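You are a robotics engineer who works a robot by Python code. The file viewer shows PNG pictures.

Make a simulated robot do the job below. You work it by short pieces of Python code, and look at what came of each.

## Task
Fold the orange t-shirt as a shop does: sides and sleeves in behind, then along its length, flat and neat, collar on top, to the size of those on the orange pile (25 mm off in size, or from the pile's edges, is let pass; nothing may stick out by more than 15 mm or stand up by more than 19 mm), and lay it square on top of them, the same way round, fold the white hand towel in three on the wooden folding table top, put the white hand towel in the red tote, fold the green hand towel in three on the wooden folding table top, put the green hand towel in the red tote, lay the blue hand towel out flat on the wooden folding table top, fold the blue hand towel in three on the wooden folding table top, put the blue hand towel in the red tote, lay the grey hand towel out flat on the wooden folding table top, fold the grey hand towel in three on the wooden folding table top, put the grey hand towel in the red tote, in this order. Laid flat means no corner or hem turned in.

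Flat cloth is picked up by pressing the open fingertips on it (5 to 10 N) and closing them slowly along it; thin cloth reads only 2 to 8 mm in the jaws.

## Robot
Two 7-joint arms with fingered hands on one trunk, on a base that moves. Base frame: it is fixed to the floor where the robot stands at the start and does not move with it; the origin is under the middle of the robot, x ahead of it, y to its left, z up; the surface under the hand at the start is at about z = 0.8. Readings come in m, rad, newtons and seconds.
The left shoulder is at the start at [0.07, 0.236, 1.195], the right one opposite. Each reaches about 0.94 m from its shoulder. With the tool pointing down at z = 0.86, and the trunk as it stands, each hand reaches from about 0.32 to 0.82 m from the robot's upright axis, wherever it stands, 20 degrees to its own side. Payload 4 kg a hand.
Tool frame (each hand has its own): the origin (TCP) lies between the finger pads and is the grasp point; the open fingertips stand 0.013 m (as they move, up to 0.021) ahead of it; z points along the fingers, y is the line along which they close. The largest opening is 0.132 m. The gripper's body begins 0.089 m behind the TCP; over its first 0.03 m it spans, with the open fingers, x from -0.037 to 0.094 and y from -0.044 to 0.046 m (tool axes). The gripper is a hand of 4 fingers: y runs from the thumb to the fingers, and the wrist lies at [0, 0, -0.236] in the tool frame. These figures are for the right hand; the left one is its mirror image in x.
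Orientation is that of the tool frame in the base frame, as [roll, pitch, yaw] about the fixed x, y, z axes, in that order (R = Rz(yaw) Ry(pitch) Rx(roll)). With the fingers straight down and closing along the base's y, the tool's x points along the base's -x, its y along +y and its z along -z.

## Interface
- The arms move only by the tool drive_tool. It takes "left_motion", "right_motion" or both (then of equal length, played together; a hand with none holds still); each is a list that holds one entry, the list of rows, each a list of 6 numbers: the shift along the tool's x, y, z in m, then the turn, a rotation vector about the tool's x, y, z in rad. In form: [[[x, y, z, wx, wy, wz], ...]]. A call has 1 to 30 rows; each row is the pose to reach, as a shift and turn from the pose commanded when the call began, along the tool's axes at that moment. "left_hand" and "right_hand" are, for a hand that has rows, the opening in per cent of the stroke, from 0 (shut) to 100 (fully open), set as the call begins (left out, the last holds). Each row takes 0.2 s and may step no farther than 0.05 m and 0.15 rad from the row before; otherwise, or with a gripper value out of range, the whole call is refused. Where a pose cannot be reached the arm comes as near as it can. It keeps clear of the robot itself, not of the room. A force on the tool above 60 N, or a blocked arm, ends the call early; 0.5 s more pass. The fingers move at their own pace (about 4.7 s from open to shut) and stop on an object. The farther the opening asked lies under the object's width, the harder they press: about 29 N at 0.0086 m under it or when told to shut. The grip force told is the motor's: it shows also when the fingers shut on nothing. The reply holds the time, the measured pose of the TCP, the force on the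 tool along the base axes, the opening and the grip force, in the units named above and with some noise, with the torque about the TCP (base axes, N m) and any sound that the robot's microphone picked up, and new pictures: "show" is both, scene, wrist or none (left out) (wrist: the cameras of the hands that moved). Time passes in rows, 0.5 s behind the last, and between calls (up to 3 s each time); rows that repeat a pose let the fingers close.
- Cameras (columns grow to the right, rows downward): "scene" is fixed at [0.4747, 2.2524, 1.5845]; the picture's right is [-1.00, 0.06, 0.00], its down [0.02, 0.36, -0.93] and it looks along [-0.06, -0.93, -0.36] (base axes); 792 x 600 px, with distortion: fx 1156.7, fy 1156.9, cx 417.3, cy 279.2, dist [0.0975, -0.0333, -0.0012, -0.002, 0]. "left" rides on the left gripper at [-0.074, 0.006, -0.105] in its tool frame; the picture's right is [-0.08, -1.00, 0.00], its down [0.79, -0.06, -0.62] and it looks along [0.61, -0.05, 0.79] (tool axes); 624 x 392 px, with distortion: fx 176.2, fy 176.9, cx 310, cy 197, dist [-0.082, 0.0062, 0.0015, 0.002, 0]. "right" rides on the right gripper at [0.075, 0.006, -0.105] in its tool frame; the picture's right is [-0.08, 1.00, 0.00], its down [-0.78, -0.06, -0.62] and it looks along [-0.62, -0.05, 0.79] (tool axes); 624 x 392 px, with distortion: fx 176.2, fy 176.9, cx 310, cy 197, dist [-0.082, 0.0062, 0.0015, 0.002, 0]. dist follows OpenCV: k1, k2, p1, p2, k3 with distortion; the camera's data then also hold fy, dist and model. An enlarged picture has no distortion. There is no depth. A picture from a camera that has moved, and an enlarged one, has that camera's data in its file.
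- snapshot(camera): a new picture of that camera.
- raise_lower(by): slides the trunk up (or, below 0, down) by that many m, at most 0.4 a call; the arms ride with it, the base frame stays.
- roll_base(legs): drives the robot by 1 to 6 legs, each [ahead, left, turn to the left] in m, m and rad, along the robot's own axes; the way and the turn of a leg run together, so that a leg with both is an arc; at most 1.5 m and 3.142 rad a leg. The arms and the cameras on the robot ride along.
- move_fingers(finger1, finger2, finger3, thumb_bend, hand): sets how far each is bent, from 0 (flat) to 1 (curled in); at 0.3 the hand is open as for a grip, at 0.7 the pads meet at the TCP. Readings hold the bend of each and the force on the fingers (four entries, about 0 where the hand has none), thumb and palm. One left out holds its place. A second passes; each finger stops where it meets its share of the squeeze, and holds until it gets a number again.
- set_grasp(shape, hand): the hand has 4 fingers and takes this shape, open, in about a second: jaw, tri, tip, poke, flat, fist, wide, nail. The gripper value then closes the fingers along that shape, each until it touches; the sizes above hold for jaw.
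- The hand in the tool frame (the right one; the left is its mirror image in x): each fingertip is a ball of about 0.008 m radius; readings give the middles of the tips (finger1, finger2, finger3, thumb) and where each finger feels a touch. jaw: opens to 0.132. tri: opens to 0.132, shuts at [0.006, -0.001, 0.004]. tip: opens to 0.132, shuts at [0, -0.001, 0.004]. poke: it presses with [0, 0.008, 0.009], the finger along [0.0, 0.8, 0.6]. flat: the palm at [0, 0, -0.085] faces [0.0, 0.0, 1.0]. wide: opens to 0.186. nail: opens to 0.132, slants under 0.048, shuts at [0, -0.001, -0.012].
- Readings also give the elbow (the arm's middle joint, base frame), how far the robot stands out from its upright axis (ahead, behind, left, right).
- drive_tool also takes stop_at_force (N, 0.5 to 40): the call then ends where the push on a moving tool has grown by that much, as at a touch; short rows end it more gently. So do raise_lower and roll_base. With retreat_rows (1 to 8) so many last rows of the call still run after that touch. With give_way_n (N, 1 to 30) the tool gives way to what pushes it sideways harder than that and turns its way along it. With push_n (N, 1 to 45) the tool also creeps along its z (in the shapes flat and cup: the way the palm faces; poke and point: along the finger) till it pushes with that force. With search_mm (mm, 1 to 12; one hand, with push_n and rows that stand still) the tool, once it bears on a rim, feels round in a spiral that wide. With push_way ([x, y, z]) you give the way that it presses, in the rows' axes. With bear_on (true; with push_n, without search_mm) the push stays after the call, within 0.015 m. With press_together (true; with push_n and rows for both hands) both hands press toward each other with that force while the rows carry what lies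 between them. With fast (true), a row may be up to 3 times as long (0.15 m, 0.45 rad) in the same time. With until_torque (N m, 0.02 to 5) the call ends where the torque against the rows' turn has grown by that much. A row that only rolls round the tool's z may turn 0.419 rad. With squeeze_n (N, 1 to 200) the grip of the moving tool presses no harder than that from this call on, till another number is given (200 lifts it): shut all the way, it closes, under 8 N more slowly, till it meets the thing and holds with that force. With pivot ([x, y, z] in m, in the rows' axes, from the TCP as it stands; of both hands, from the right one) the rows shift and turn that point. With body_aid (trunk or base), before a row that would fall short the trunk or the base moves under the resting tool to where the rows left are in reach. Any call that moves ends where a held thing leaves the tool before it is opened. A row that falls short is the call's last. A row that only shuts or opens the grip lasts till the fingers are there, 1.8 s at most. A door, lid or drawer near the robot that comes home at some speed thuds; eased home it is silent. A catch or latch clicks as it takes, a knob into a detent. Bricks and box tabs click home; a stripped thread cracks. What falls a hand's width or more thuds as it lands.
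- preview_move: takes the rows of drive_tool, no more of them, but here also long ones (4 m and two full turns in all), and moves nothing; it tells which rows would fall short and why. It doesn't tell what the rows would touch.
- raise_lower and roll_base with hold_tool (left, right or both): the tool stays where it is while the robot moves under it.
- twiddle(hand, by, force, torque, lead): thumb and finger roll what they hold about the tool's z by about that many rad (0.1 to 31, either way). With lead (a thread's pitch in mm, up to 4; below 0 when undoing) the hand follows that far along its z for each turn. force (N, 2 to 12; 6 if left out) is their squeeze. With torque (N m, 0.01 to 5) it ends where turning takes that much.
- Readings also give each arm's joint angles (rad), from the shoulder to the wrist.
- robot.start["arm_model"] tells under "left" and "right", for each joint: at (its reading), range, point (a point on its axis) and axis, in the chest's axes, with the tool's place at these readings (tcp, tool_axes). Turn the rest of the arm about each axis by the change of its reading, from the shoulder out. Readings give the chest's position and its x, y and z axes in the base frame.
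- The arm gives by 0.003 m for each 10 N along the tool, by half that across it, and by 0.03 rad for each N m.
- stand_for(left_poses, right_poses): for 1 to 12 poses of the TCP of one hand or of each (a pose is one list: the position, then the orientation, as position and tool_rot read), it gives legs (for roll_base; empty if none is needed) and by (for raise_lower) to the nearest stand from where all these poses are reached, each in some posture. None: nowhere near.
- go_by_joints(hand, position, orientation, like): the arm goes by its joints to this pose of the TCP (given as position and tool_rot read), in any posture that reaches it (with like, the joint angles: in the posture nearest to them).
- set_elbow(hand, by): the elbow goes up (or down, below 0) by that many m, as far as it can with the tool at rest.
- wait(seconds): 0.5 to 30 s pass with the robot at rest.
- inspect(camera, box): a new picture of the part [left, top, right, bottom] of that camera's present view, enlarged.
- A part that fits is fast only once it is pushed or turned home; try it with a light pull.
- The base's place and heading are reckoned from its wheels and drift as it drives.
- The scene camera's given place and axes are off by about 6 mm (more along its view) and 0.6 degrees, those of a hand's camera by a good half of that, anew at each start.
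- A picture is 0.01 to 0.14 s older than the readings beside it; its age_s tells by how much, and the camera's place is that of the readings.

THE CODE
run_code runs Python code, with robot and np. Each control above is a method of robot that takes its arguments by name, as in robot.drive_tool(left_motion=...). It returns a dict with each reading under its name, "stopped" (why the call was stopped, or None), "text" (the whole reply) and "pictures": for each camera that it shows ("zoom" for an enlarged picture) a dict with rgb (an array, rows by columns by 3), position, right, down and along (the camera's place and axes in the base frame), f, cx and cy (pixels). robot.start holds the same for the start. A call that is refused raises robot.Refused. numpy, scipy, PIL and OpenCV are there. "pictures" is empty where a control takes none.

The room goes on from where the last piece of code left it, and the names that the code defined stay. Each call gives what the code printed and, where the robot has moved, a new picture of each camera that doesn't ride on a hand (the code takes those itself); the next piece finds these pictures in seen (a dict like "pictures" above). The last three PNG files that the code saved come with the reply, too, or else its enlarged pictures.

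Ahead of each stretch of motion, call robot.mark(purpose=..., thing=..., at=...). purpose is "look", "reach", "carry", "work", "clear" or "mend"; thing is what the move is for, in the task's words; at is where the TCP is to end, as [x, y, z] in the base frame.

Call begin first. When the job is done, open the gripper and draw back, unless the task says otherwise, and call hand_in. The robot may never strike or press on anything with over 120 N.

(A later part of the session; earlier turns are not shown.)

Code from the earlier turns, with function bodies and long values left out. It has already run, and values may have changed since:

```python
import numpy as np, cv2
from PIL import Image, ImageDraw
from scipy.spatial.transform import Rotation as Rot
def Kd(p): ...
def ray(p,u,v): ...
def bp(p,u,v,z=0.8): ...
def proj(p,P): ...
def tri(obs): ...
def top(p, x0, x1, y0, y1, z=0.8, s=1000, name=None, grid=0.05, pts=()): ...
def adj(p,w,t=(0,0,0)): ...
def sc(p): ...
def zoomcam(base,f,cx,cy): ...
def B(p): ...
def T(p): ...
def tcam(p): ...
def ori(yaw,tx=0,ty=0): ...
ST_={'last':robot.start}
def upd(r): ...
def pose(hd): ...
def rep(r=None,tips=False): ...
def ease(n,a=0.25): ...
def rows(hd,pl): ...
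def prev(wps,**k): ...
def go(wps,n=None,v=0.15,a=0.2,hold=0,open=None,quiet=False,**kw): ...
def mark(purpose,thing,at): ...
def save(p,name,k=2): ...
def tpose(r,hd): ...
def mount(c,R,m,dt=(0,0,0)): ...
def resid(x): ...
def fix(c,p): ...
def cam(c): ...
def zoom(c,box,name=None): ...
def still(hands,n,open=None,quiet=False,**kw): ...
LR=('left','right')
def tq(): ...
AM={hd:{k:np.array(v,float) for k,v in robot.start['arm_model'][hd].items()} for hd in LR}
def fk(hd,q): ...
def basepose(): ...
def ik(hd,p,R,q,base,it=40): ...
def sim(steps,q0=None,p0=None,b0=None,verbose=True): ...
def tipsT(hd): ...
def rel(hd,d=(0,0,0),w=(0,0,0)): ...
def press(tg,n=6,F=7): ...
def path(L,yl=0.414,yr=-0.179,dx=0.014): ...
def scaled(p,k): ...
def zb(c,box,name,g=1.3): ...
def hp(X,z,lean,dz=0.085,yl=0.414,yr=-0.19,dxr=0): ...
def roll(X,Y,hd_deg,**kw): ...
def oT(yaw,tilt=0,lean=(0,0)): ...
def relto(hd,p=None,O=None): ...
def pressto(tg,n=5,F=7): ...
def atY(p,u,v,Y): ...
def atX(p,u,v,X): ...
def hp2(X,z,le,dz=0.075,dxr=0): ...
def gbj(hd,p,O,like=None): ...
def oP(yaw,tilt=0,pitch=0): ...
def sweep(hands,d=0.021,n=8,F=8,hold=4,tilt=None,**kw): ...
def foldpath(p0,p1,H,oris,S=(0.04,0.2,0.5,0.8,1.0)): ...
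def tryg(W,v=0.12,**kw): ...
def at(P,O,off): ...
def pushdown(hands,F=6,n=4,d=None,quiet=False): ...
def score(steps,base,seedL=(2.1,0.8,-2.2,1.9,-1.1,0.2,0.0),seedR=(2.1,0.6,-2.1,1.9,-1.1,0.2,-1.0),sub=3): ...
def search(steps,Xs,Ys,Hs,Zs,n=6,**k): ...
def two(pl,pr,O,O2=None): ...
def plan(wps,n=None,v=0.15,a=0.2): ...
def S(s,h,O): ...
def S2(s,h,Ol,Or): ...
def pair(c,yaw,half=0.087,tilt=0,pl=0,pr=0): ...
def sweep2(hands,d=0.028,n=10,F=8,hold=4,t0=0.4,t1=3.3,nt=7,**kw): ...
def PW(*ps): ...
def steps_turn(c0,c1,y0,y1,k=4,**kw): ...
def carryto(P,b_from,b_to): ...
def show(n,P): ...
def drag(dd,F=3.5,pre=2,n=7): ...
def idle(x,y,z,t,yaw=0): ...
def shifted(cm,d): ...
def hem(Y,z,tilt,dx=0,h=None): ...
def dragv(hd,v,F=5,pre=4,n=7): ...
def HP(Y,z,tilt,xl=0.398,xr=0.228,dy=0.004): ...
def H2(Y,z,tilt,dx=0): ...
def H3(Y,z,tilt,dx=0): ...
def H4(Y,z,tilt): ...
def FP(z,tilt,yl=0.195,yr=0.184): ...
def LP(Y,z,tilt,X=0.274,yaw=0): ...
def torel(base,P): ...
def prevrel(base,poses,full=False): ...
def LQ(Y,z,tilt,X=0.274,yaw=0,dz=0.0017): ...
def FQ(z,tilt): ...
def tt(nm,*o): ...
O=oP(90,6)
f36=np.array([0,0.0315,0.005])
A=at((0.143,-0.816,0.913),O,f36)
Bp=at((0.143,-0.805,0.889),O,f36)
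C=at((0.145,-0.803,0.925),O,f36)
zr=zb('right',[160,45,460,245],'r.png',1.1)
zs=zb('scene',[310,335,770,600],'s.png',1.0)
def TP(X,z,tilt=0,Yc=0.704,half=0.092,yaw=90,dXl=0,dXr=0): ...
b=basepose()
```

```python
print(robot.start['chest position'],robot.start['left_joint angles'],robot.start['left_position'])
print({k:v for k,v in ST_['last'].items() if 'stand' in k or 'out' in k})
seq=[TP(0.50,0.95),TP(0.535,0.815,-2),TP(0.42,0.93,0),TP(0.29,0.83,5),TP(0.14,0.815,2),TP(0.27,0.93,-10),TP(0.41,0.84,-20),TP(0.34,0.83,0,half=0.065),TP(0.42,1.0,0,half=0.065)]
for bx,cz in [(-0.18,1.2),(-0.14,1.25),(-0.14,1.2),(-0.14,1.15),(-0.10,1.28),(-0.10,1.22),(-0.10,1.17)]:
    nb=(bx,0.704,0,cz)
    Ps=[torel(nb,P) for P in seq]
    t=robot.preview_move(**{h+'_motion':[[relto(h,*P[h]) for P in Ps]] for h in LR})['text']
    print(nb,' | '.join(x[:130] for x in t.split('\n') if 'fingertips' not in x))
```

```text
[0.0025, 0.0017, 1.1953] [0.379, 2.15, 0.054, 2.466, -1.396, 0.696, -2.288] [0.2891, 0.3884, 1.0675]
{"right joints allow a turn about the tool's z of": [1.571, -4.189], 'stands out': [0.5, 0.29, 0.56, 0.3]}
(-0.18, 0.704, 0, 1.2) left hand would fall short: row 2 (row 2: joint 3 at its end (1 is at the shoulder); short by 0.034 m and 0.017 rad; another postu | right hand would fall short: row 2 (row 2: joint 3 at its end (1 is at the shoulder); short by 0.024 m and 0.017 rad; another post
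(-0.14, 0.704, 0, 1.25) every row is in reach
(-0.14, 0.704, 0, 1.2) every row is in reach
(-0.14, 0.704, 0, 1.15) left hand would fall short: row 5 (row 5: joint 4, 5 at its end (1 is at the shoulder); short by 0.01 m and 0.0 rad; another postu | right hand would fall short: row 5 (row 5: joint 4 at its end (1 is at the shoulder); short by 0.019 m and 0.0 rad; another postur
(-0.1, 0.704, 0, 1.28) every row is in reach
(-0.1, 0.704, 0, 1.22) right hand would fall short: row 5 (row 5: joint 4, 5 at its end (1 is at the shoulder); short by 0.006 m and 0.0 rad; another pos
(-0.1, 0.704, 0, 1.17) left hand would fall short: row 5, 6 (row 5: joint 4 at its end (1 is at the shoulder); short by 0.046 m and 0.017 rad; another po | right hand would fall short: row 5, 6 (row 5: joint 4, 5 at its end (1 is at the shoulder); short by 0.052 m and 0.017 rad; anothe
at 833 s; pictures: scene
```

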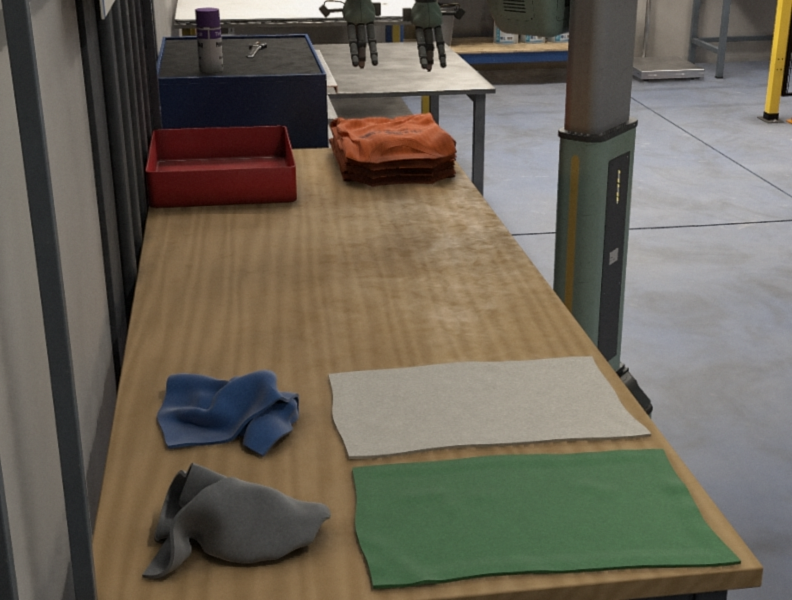

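```python
def route(pts,**kw):
    b=basepose()[:3].copy();legs=[]
    for X,Y,H in pts:
        d=Rot.from_euler('z',-np.radians(b[2])).apply([X-b[0],Y-b[1],0]);a=np.radians(H-b[2])
        if abs(a)>1e-3:
            V=np.array([[np.sin(a),-(1-np.cos(a))],[1-np.cos(a),np.sin(a)]])/a;v=np.linalg.solve(V,d[:2])
        else: v=d[:2]
        legs.append([float(v[0]),float(v[1]),float(a)]);b=np.array([X,Y,H])
    r=upd(robot.roll_base(legs=legs,**kw));rep();print('base now',basepose().round(3));return r
mark('reach','white hand towel',(0.53,0.704,0.82))
route([(-0.15,-0.15,0),(-0.13,0.704,0)])
upd(robot.raise_lower(by=float(1.24-basepose()[3])));rep()
zl=zb('left',None,'l.png',1.0);zr=zb('right',None,'r.png',1.0)
```

```text
t 840.4 stopped None base [-0.176, 0.7065, 0.075] chest z 1.3308
  left [0.3131 0.9469 1.069 ] z [ 0.    0.01 -1.  ] y [-0.69  0.73  0.  ] F [-0.3  0.6  0.8] w 0.0594 g 0.1 ff [0.0, 0.0, 0.1, 0.0, 0.1, 0.1] q [ 2.15  0.84 -2.1   2.24 -1.28  0.24 -1.03] elb [0.18 1.19 1.46]
  right [0.2062 0.8167 1.0504] z [-0. -0. -1.] y [-0.69  0.72  0.  ] F [ 0.1  0.6 -0.2] w 0.0587 g 0.0 ff [0.1, 0.1, 0.1, 0.0, 0.0, 0.0] q [ 1.95 -0.13 -1.75  1.98 -1.21  0.25  1.34] elb [0.27 0.55 1.45]
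base now [-0.111  0.72  -0.953  1.331]
t 842.1 stopped None base [-0.1759, 0.7066, 0.075] chest z 1.2393
  left [0.3123 0.9463 0.9794] z [ 0.    0.01 -1.  ] y [-0.68  0.73  0.  ] F [-0.3  0.1  0.9] w 0.0594 g 0.1 ff [0.1, 0.1, 0.1, 0.1, 0.0, 0.0] q [ 2.15  0.84 -2.09  2.25 -1.28  0.24 -1.03] elb [0.18 1.19 1.36]
  right [0.2053 0.8157 0.9607] z [-0. -0. -1.] y [-0.69  0.72  0.  ] F [-0.1  0.7  0. ] w 0.0587 g 0.0 ff [0.1, 0.0, 0.1, 0.0, 0.0, 0.1] q [ 1.95 -0.12 -1.74  1.99 -1.22  0.26  1.35] elb [0.27 0.55 1.36]
at 842 s; pictures: scene, l.png, r.png
```

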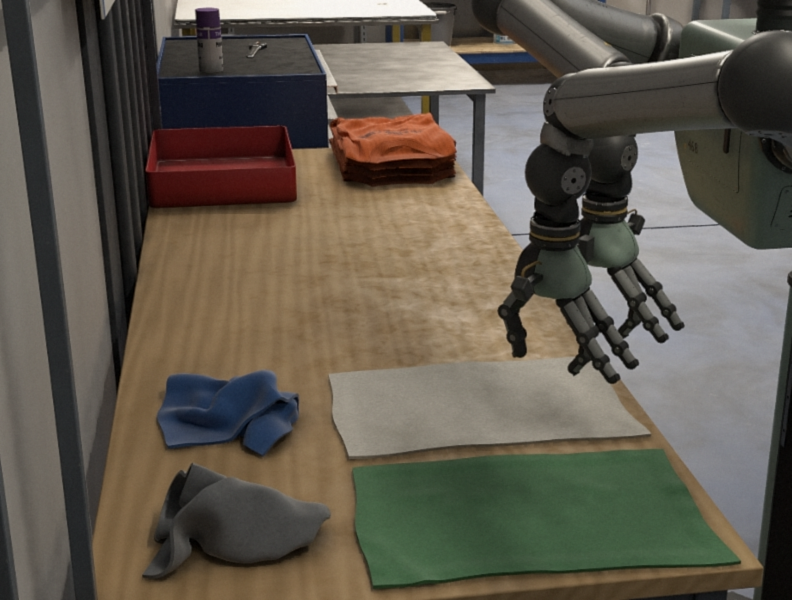

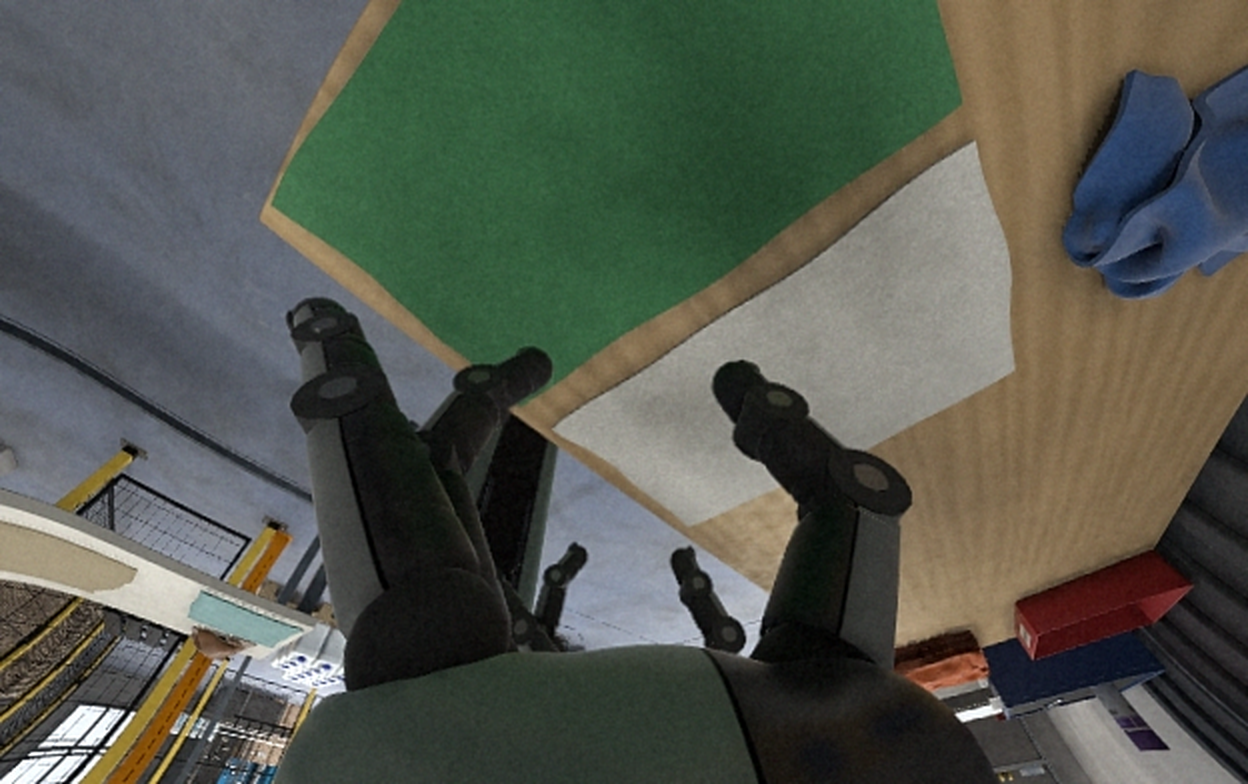

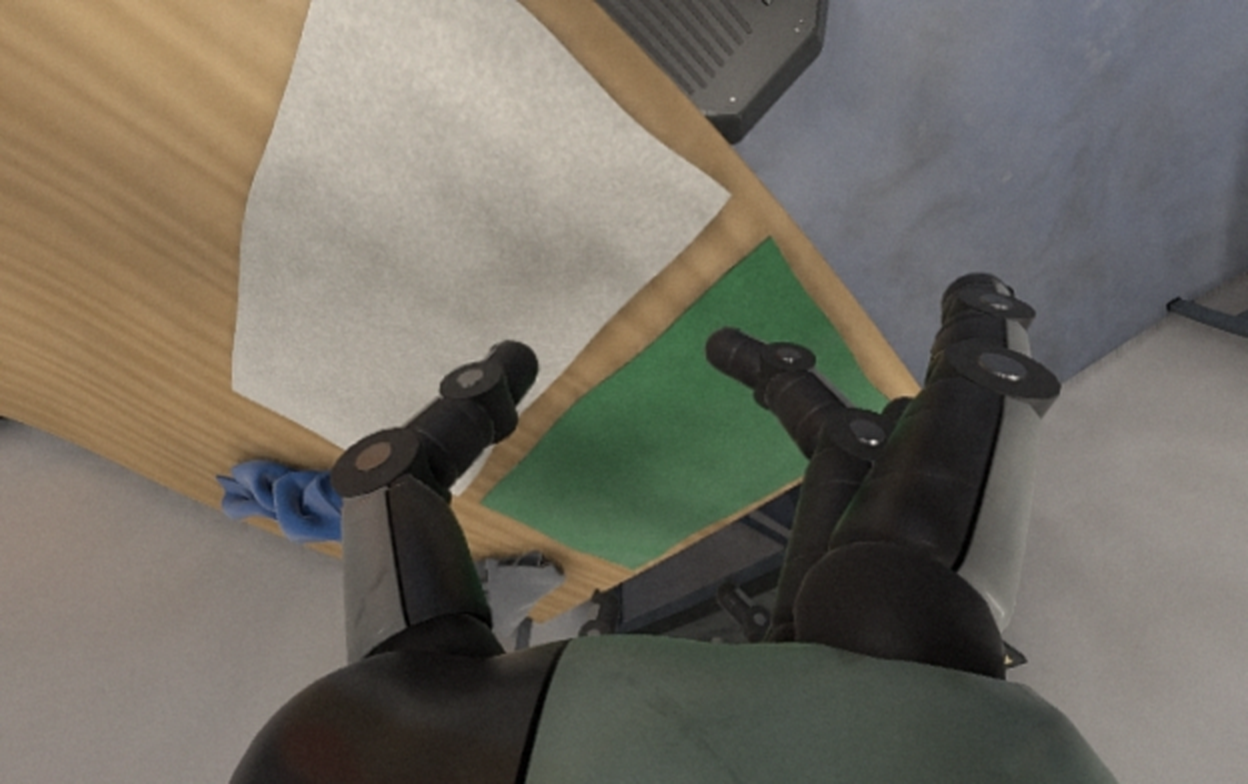

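```python
print('L',[bp(zl,u,v,0.805).round(3).tolist() for u,v in [(975,141),(1014,369),(690,526),(553,429)]])
print('R',[bp(zr,u,v,0.805).round(3).tolist() for u,v in [(232,388),(731,193)]])
tryg(PW({'left':((0.42,0.86,0.97),oP(70)),'right':((0.37,0.68,0.96),oP(70))},TP(0.515,0.90,0)),v=0.2,a=0.25,open=50)
zl=zb('left',None,'l.png',1.0);zr=zb('right',None,'r.png',1.0)
top(zl,0.05,0.65,0.5,0.95,z=0.805,s=1500,name='t1.png');top(zr,0.05,0.65,0.5,0.95,z=0.805,s=1500,name='t2.png')
Image.fromarray(np.hstack([np.array(Image.open('t1.png')),np.array(Image.open('t2.png'))])).save('t.png')
```

```text
L [[0.554, 0.844, 0.805], [0.549, 0.588, 0.805], [0.13, 0.6, 0.805], [0.129, 0.858, 0.805]]
R [[0.564, 0.578, 0.805], [0.134, 0.851, 0.805]]
t 845.8 stopped None base [-0.176, 0.7066, 0.075] chest z 1.2397
  left [0.5158 0.7966 0.8992] z [ 0. -0. -1.] y [-1.  0. -0.] F [-0.5  0.1  1.1] w 0.0662 g 0.1 ff [0.1, 0.1, 0.0, 0.0, 0.0, 0.1] q [ 1.78  0.18 -2.07  1.21 -1.2   0.35 -0.51] elb [0.3  0.98 1.3 ]
  right [0.516  0.6128 0.8987] z [ 0. -0. -1.] y [-1. -0. -0.] F [-0.6  0.6  0.1] w 0.0651 g 0.0 ff [0.1, 0.0, 0.0, 0.0, 0.0, 0.0] q [ 1.85  0.15 -2.23  1.24 -1.06  0.44 -0.47] elb [0.29 0.45 1.32]
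at 846 s; pictures: scene, t1.png, t2.png, t.png
```

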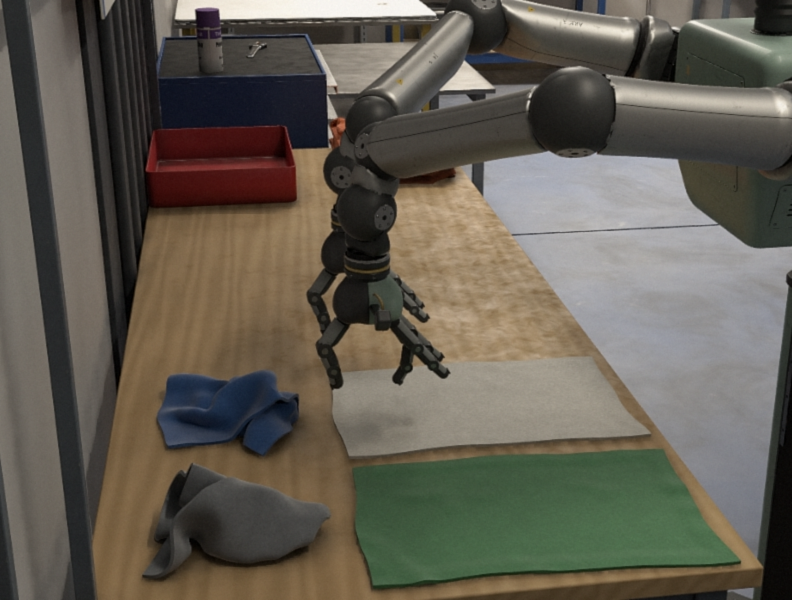

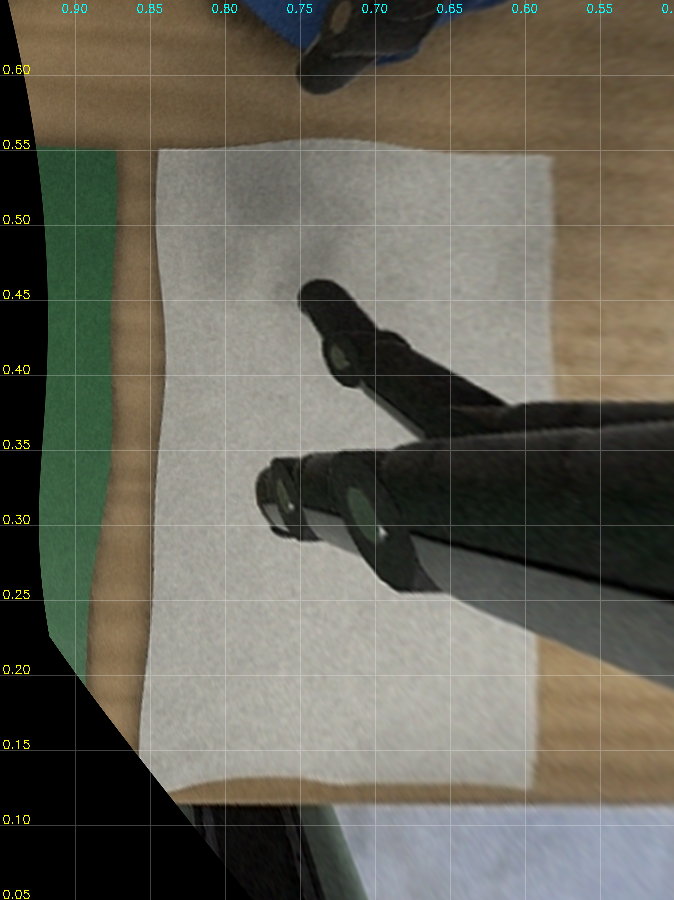

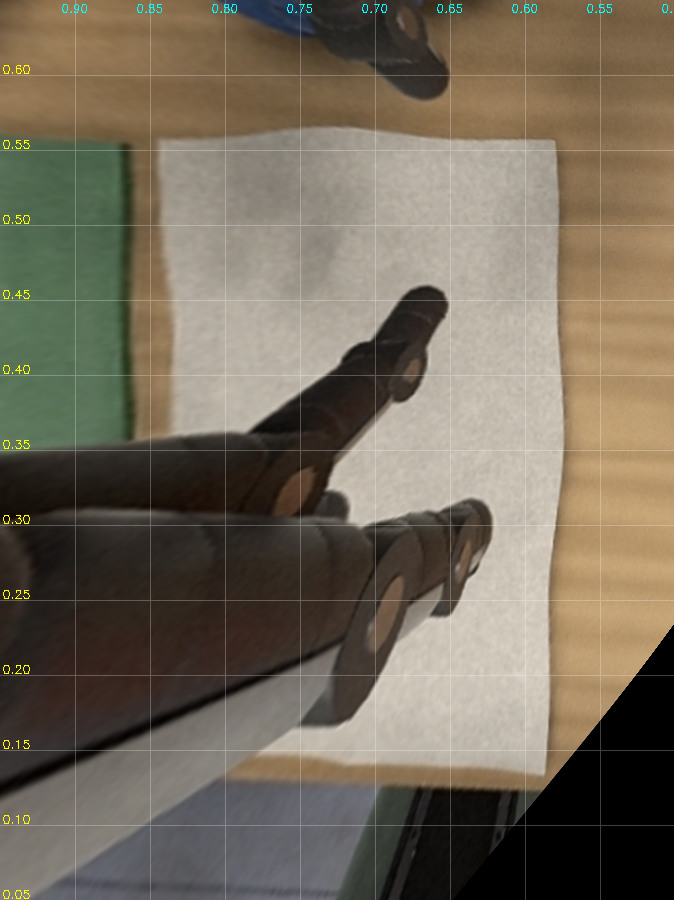

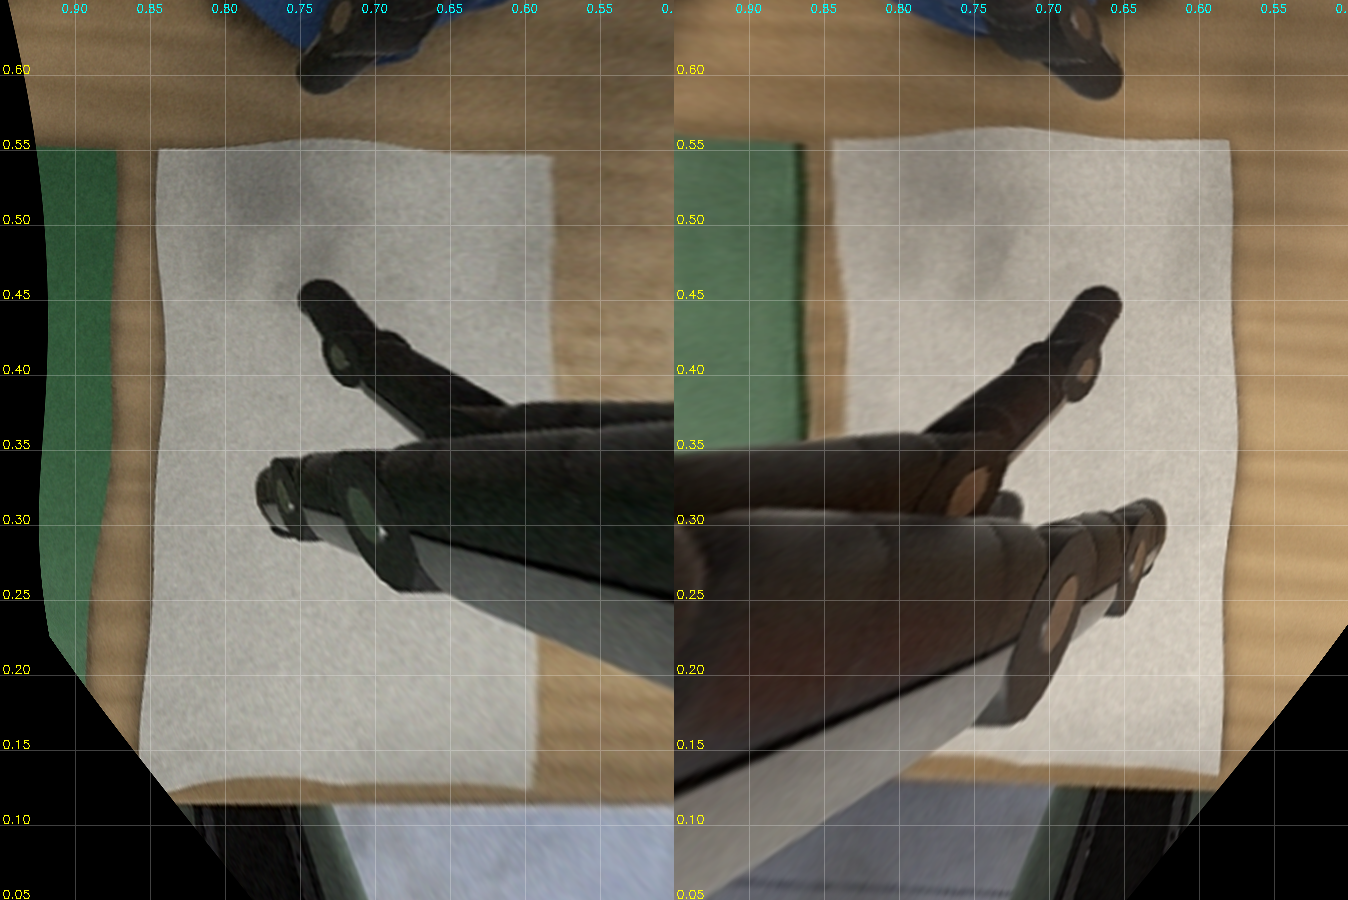

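```python
Ol=oP(90,-3.2);Or=oP(90,-3.2)
pl=np.array([0.551+0.014-0.035,0.803,0.821]);pr=np.array([0.557+0.014-0.035,0.621,0.819])
mark('reach','white hand towel',pl)
tryg({'left':[(pl+[0,0,0.025],Ol),(pl,Ol)],'right':[(pr+[0,0,0.025],Or),(pr,Or)]},v=0.10,open=40,quiet=True)
pressto({'left':(None,Ol),'right':(None,Or)},5,7)
def pv(g=1.1):
    a=zb('left',[215,110,405,250],'l.png',g);b=zb('right',[215,105,405,245],'r.png',g)
    im=np.hstack([np.array(Image.open('l.png').resize((760,560))),np.array(Image.open('r.png').resize((760,560)))]);Image.fromarray(im).save('lr.png')
    import os;os.remove('l.png');os.remove('r.png');return a,b
zl,zr=pv();print(tipsT('left').round(4),tipsT('right').round(4))
```

```text
t 848.5 stopped None base [-0.176, 0.7066, 0.075] chest z 1.2393
  left [0.5298 0.8024 0.8173] z [-0.05 -0.   -1.  ] y [-1.    0.    0.05] F [-0.4  0.6  6. ] w 0.0526 g 0.1 ff [0.1, 0.0, 0.1, 0.0, 3.8, 0.1] q [ 1.61  0.06 -2.17  0.92 -1.13  0.42 -0.63] elb [0.31 0.94 1.23]
  right [0.5366 0.6209 0.8165] z [-0.05  0.   -1.  ] y [-1.    0.01  0.05] F [-0.2 -0.4  7.9] w 0.0528 g 0.1 ff [0.0, 0.0, 0.1, 0.0, 7.1, 0.1] q [ 1.61  0.   -2.23  0.83 -1.1   0.49 -0.66] elb [0.3  0.5  1.23]
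   left tool torque [ 0.22  0.01 -0.02] tool F [-0.6  0.8 -6. ]
   right tool torque [0.32 0.21 0.06] tool F [ 0.4  0.6 -7.9]
[[0.4295 0.8261 0.8322]
 [0.4957 0.8022 0.8139]
 [0.4278 0.7801 0.8349]
 [0.5646 0.8023 0.8122]] [[0.4333 0.5991 0.8339]
 [0.503  0.6219 0.8135]
 [0.4356 0.6448 0.8317]
 [0.5717 0.6206 0.812 ]]
at 849 s; pictures: scene, lr.png
```

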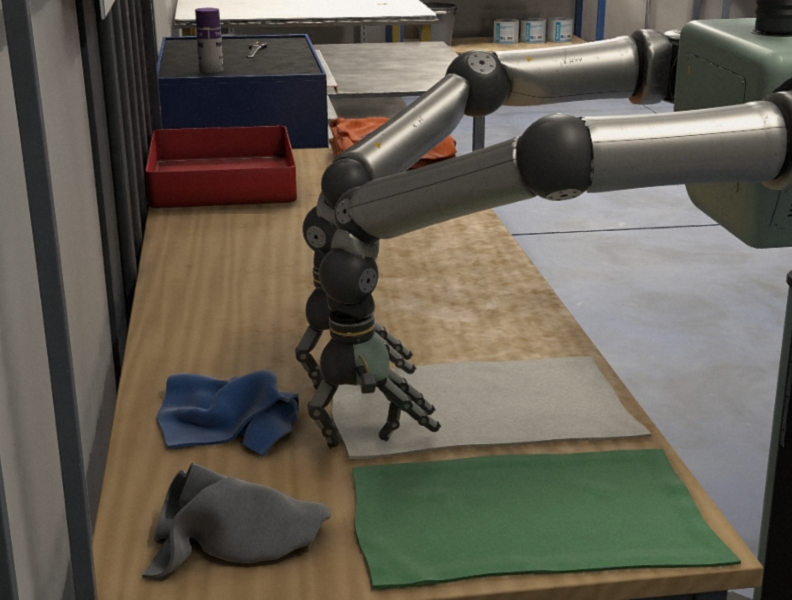

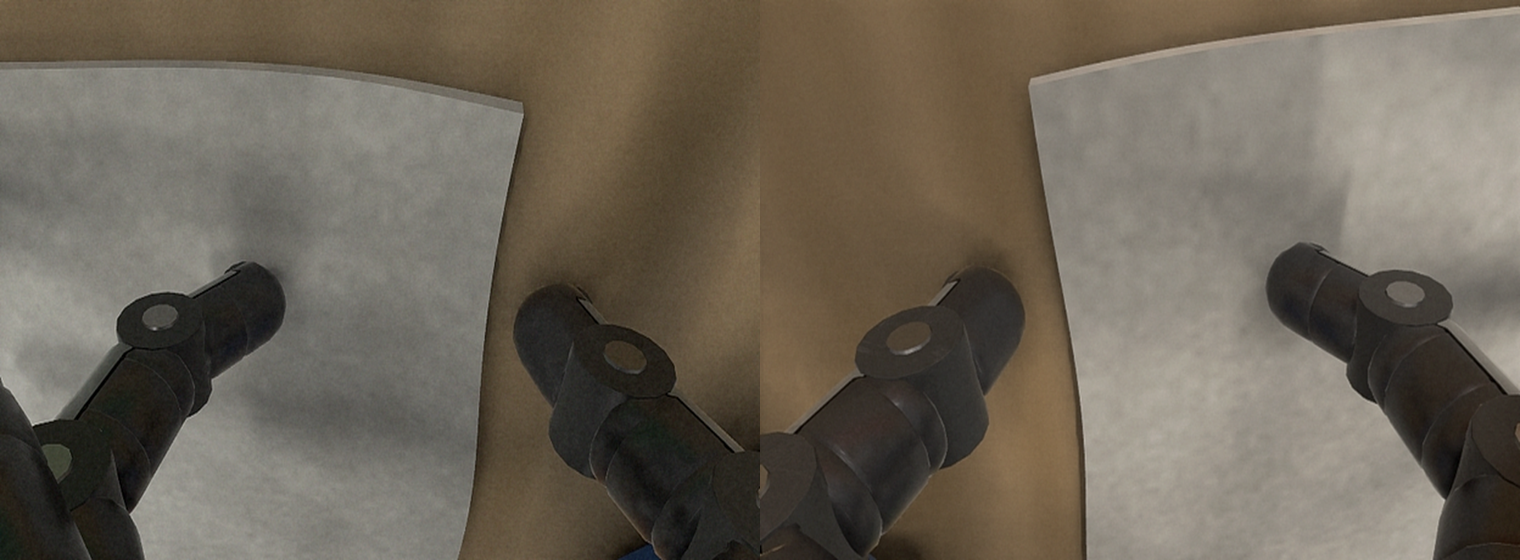

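```python
sweep2(LR,d=-0.026,n=10,F=7,hold=6,t0={'left':-0.3,'right':0.0},t1={'left':-2.5,'right':-2.0})
zl,zr=pv();zs=zb('scene',[270,300,510,480],'s.png',1.0)
```

```text
t 852.2 stopped None base [-0.176, 0.7066, 0.075] chest z 1.2392
  left [0.5041 0.8022 0.8176] z [-0.1  0.  -1. ] y [-1.   0.   0.1] F [-0.  -0.4  4.5] w 0.0015 g 29.4 ff [0.0, 0.0, 0.0, 0.1, 0.1, 0.1] q [ 1.62  0.1  -2.14  1.01 -1.16  0.41 -0.6 ] elb [0.31 0.96 1.24]
    tips [[-0.0229, 0.0878, -0.0013], [0.0002, 0.0067, 0.0046], [0.0235, 0.0897, -0.0022], [0.0002, -0.012, 0.0035]] [0.16, 0.71, 0.15, 0.68]
  right [0.5099 0.6215 0.8164] z [-0.09 -0.   -1.  ] y [-1.    0.01  0.09] F [-0.4  0.9  5.7] w 0.0018 g 28.9 ff [0.1, 0.1, 0.0, 0.0, 0.1, 0.1] q [ 1.62  0.06 -2.18  0.96 -1.13  0.45 -0.61] elb [0.3  0.48 1.24]
    tips [[0.0226, 0.0846, 0.0002], [0.0002, 0.0048, 0.0045], [-0.0224, 0.0896, -0.0013], [0.0003, -0.0139, 0.0029]] [0.2, 0.71, 0.15, 0.66]
at 852 s; pictures: scene, lr.png, s.png
```

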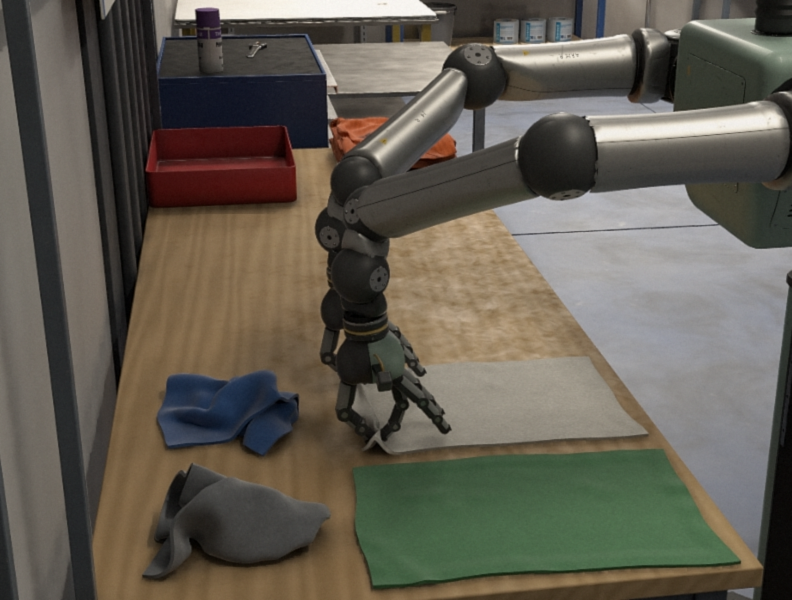

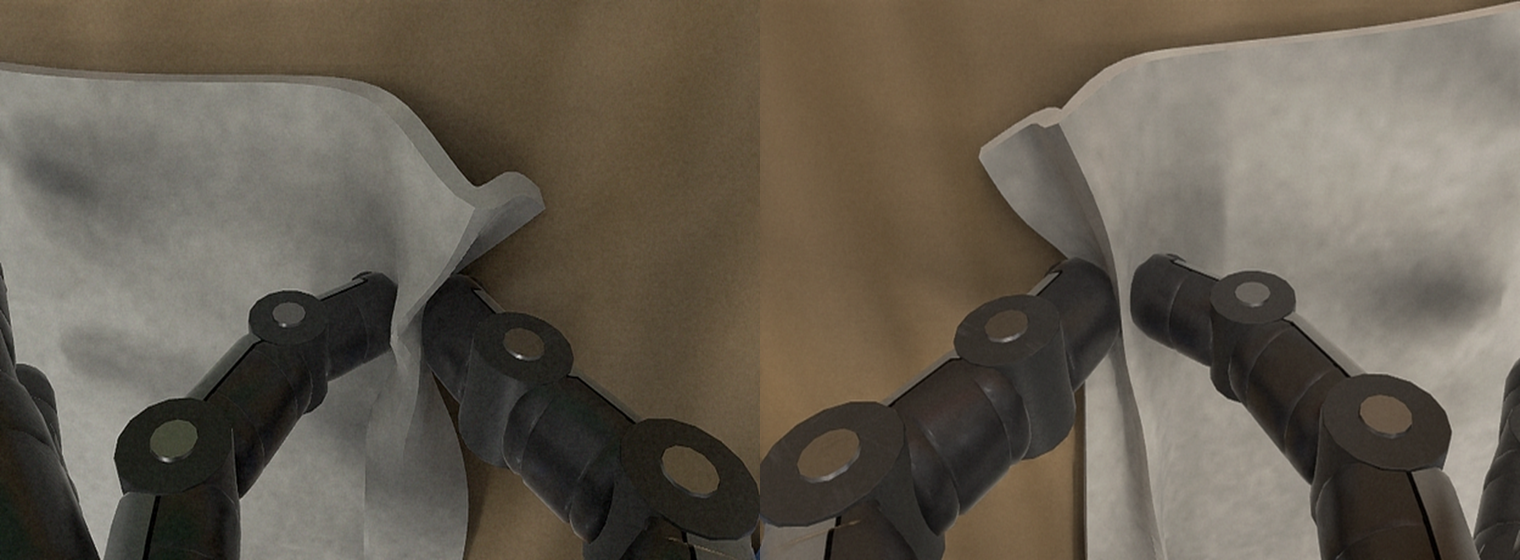

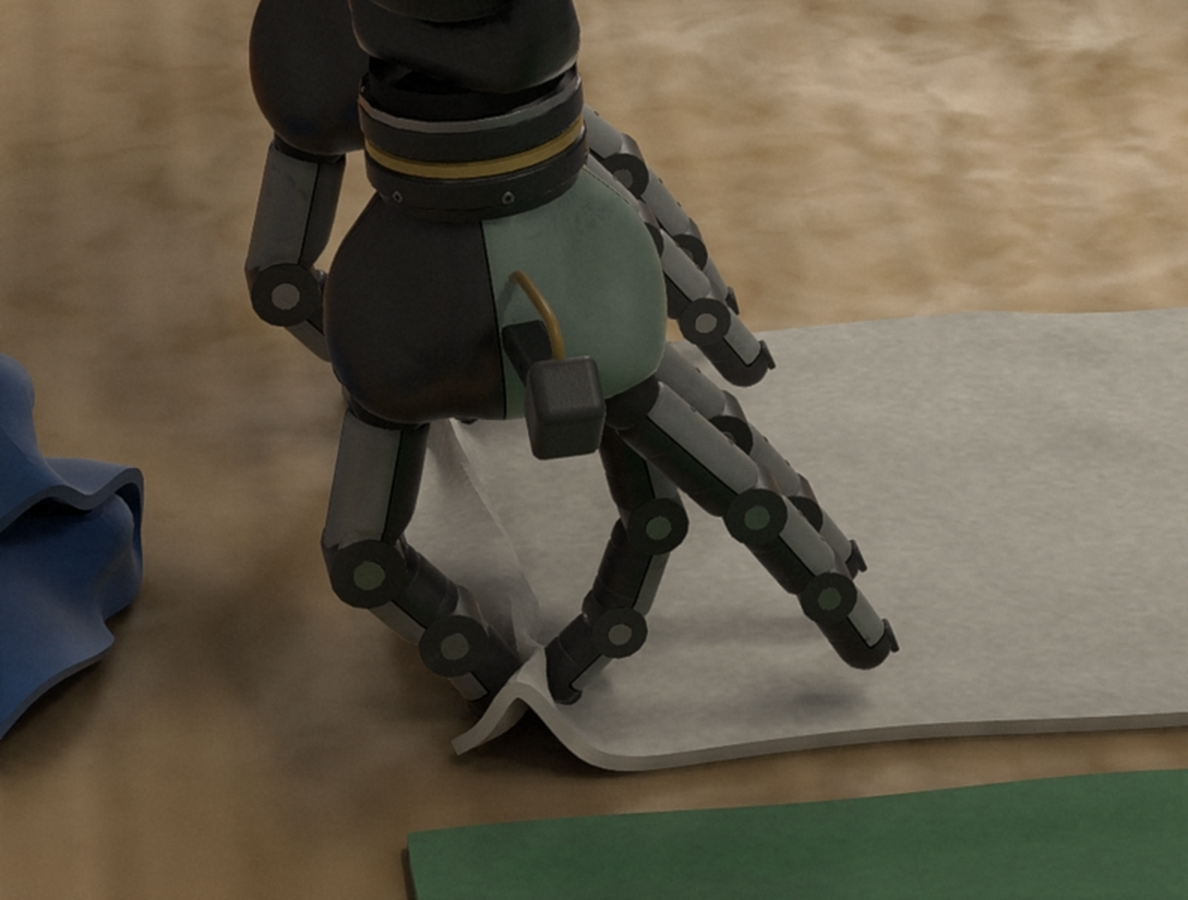

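```python
def WP(X,z,tilt,Yl,Yr,dXr=0.007,dzr=-0.001,yaw=90): return {'left':(np.array([X,Yl,z]),oP(yaw,tilt)),'right':(np.array([X+dXr,Yr,z+dzr]),oP(yaw,tilt))}
mark('work','white hand towel',(0.335,0.712,0.825))
Yl,Yr=0.8035,0.6215
tryg(PW(WP(0.492,0.845,-4,Yl,Yr),WP(0.455,0.885,0,Yl,Yr),WP(0.41,0.903,4,Yl+.001,Yr+.001),WP(0.365,0.880,6,Yl+.002,Yr+.002),WP(0.342,0.848,6,Yl+.002,Yr+.002),WP(0.334,0.826,5,Yl+.002,Yr+.002)),v=0.10)
zl,zr=pv();zs=zb('scene',[340,300,580,480],'s.png',1.0)
```

```text
t 855.7 stopped None base [-0.176, 0.7066, 0.075] chest z 1.2384
  left [0.3334 0.8062 0.8245] z [ 0.08 -0.   -1.  ] y [-1.    0.   -0.08] F [-0.5 -0.5  1.5] w 0.002 g 29.0 ff [0.1, 0.1, 0.1, 0.1, 0.0, 0.0] q [ 1.66  0.42 -2.02  2.   -1.15 -0.18 -0.02] elb [0.29 1.06 1.26]
  right [0.3396 0.6223 0.8224] z [ 0.08  0.01 -1.  ] y [-1.   -0.   -0.08] F [-1.1  0.9  0.7] w 0.0015 g 29.2 ff [0.0, 0.0, 0.0, 0.0, 0.0, 0.0] q [ 1.69  0.39 -2.06  1.96 -1.11 -0.15 -0.07] elb [0.28 0.37 1.26]
at 856 s; pictures: scene, lr.png, s.png
```

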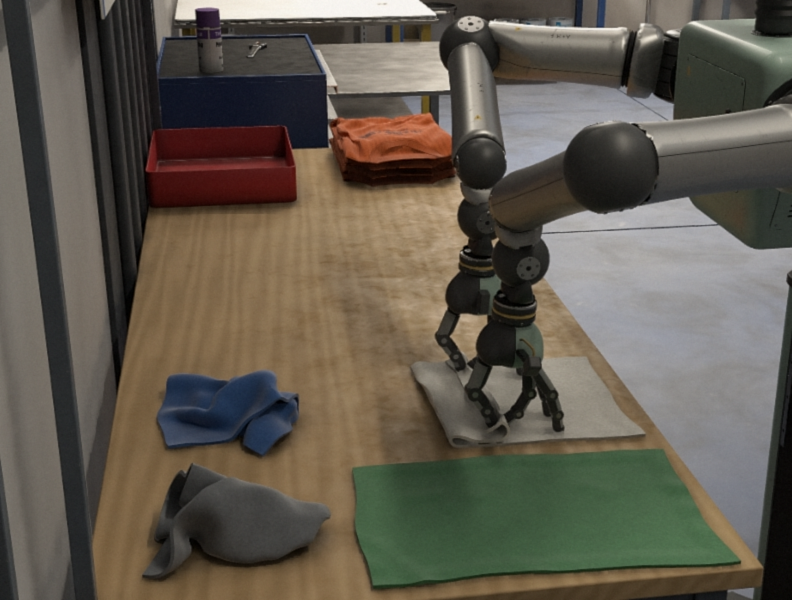

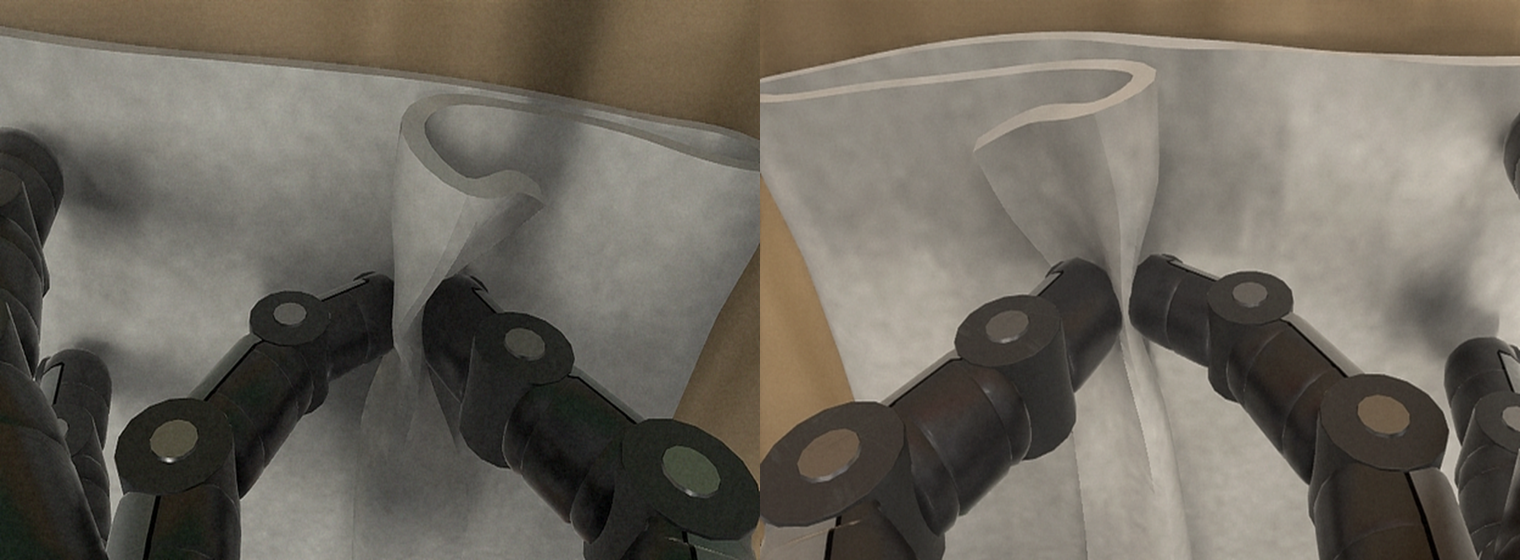

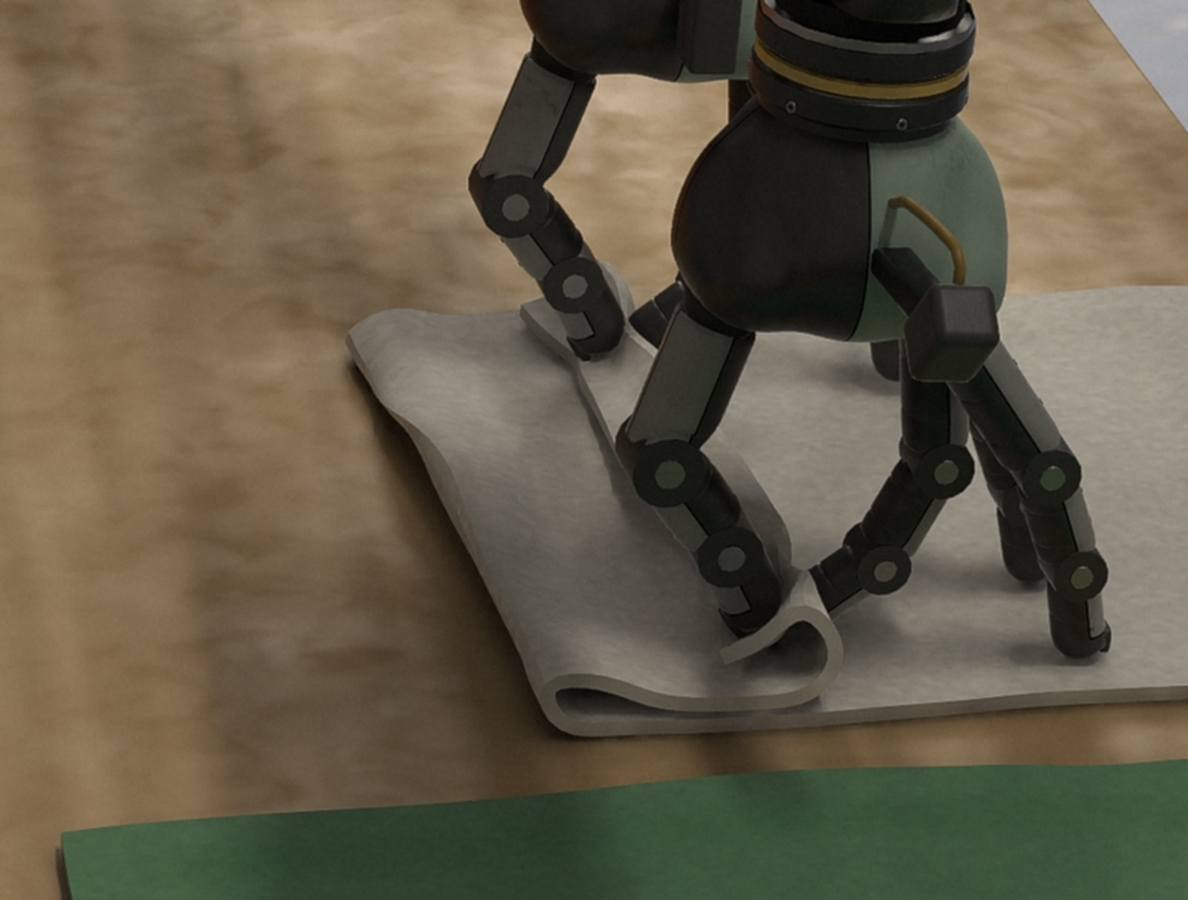

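```python
print('fold',bp(zs,538,700,0.81).round(3),bp(zs,347,345,0.81).round(3),'curl',bp(zs,843,660,0.818).round(3));print(ST_['last']['left_fingertips'],ST_['last']['right_fingertips'])
s0=cam('scene');print('near corners',bp(s0,645,435,0.805).round(3),bp(s0,590,357,0.805).round(3))
mark('clear','white hand towel',(0.335,0.712,0.827))
go(PW(WP(0.333,0.827,2,Yl+.002,Yr+.002)),n=5,open=45)
zl,zr=pv();zs=zb('scene',[340,300,580,480],'s.png',1.0)
```

```text
fold [0.402 0.825 0.81 ] [0.42 0.59 0.81] curl [0.317 0.829 0.818]
[[-0.0237, 0.0785, 0.0026], [-0.0001, 0.0064, 0.0055], [0.0227, 0.0779, 0.0039], [0.0002, -0.012, 0.0035]] [[0.0232, 0.0779, 0.0038], [0.0002, 0.0048, 0.0045], [-0.023, 0.0762, 0.0042], [0.0003, -0.0139, 0.0029]]
near corners [0.128 0.84  0.805] [0.126 0.579 0.805]
t 857.4 stopped None base [-0.1759, 0.7066, 0.075] chest z 1.2426
  left [0.3328 0.8049 0.8266] z [ 0.04 -0.   -1.  ] y [-1.    0.   -0.04] F [-0.1  0.6  1. ] w 0.0598 g 0.1 ff [0.0, 0.1, 0.0, 0.0, 0.0, 0.1] q [ 1.66  0.41 -2.03  1.96 -1.15 -0.11 -0.04] elb [0.29 1.06 1.26]
  right [0.3403 0.6236 0.8261] z [ 0.04 -0.   -1.  ] y [-1.    0.   -0.04] F [-0.3  0.3  0. ] w 0.0603 g 0.0 ff [0.1, 0.0, 0.0, 0.0, 0.1, 0.0] q [ 1.68  0.38 -2.05  1.92 -1.12 -0.09 -0.08] elb [0.28 0.37 1.26]
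at 857 s; pictures: scene, lr.png, s.png
```

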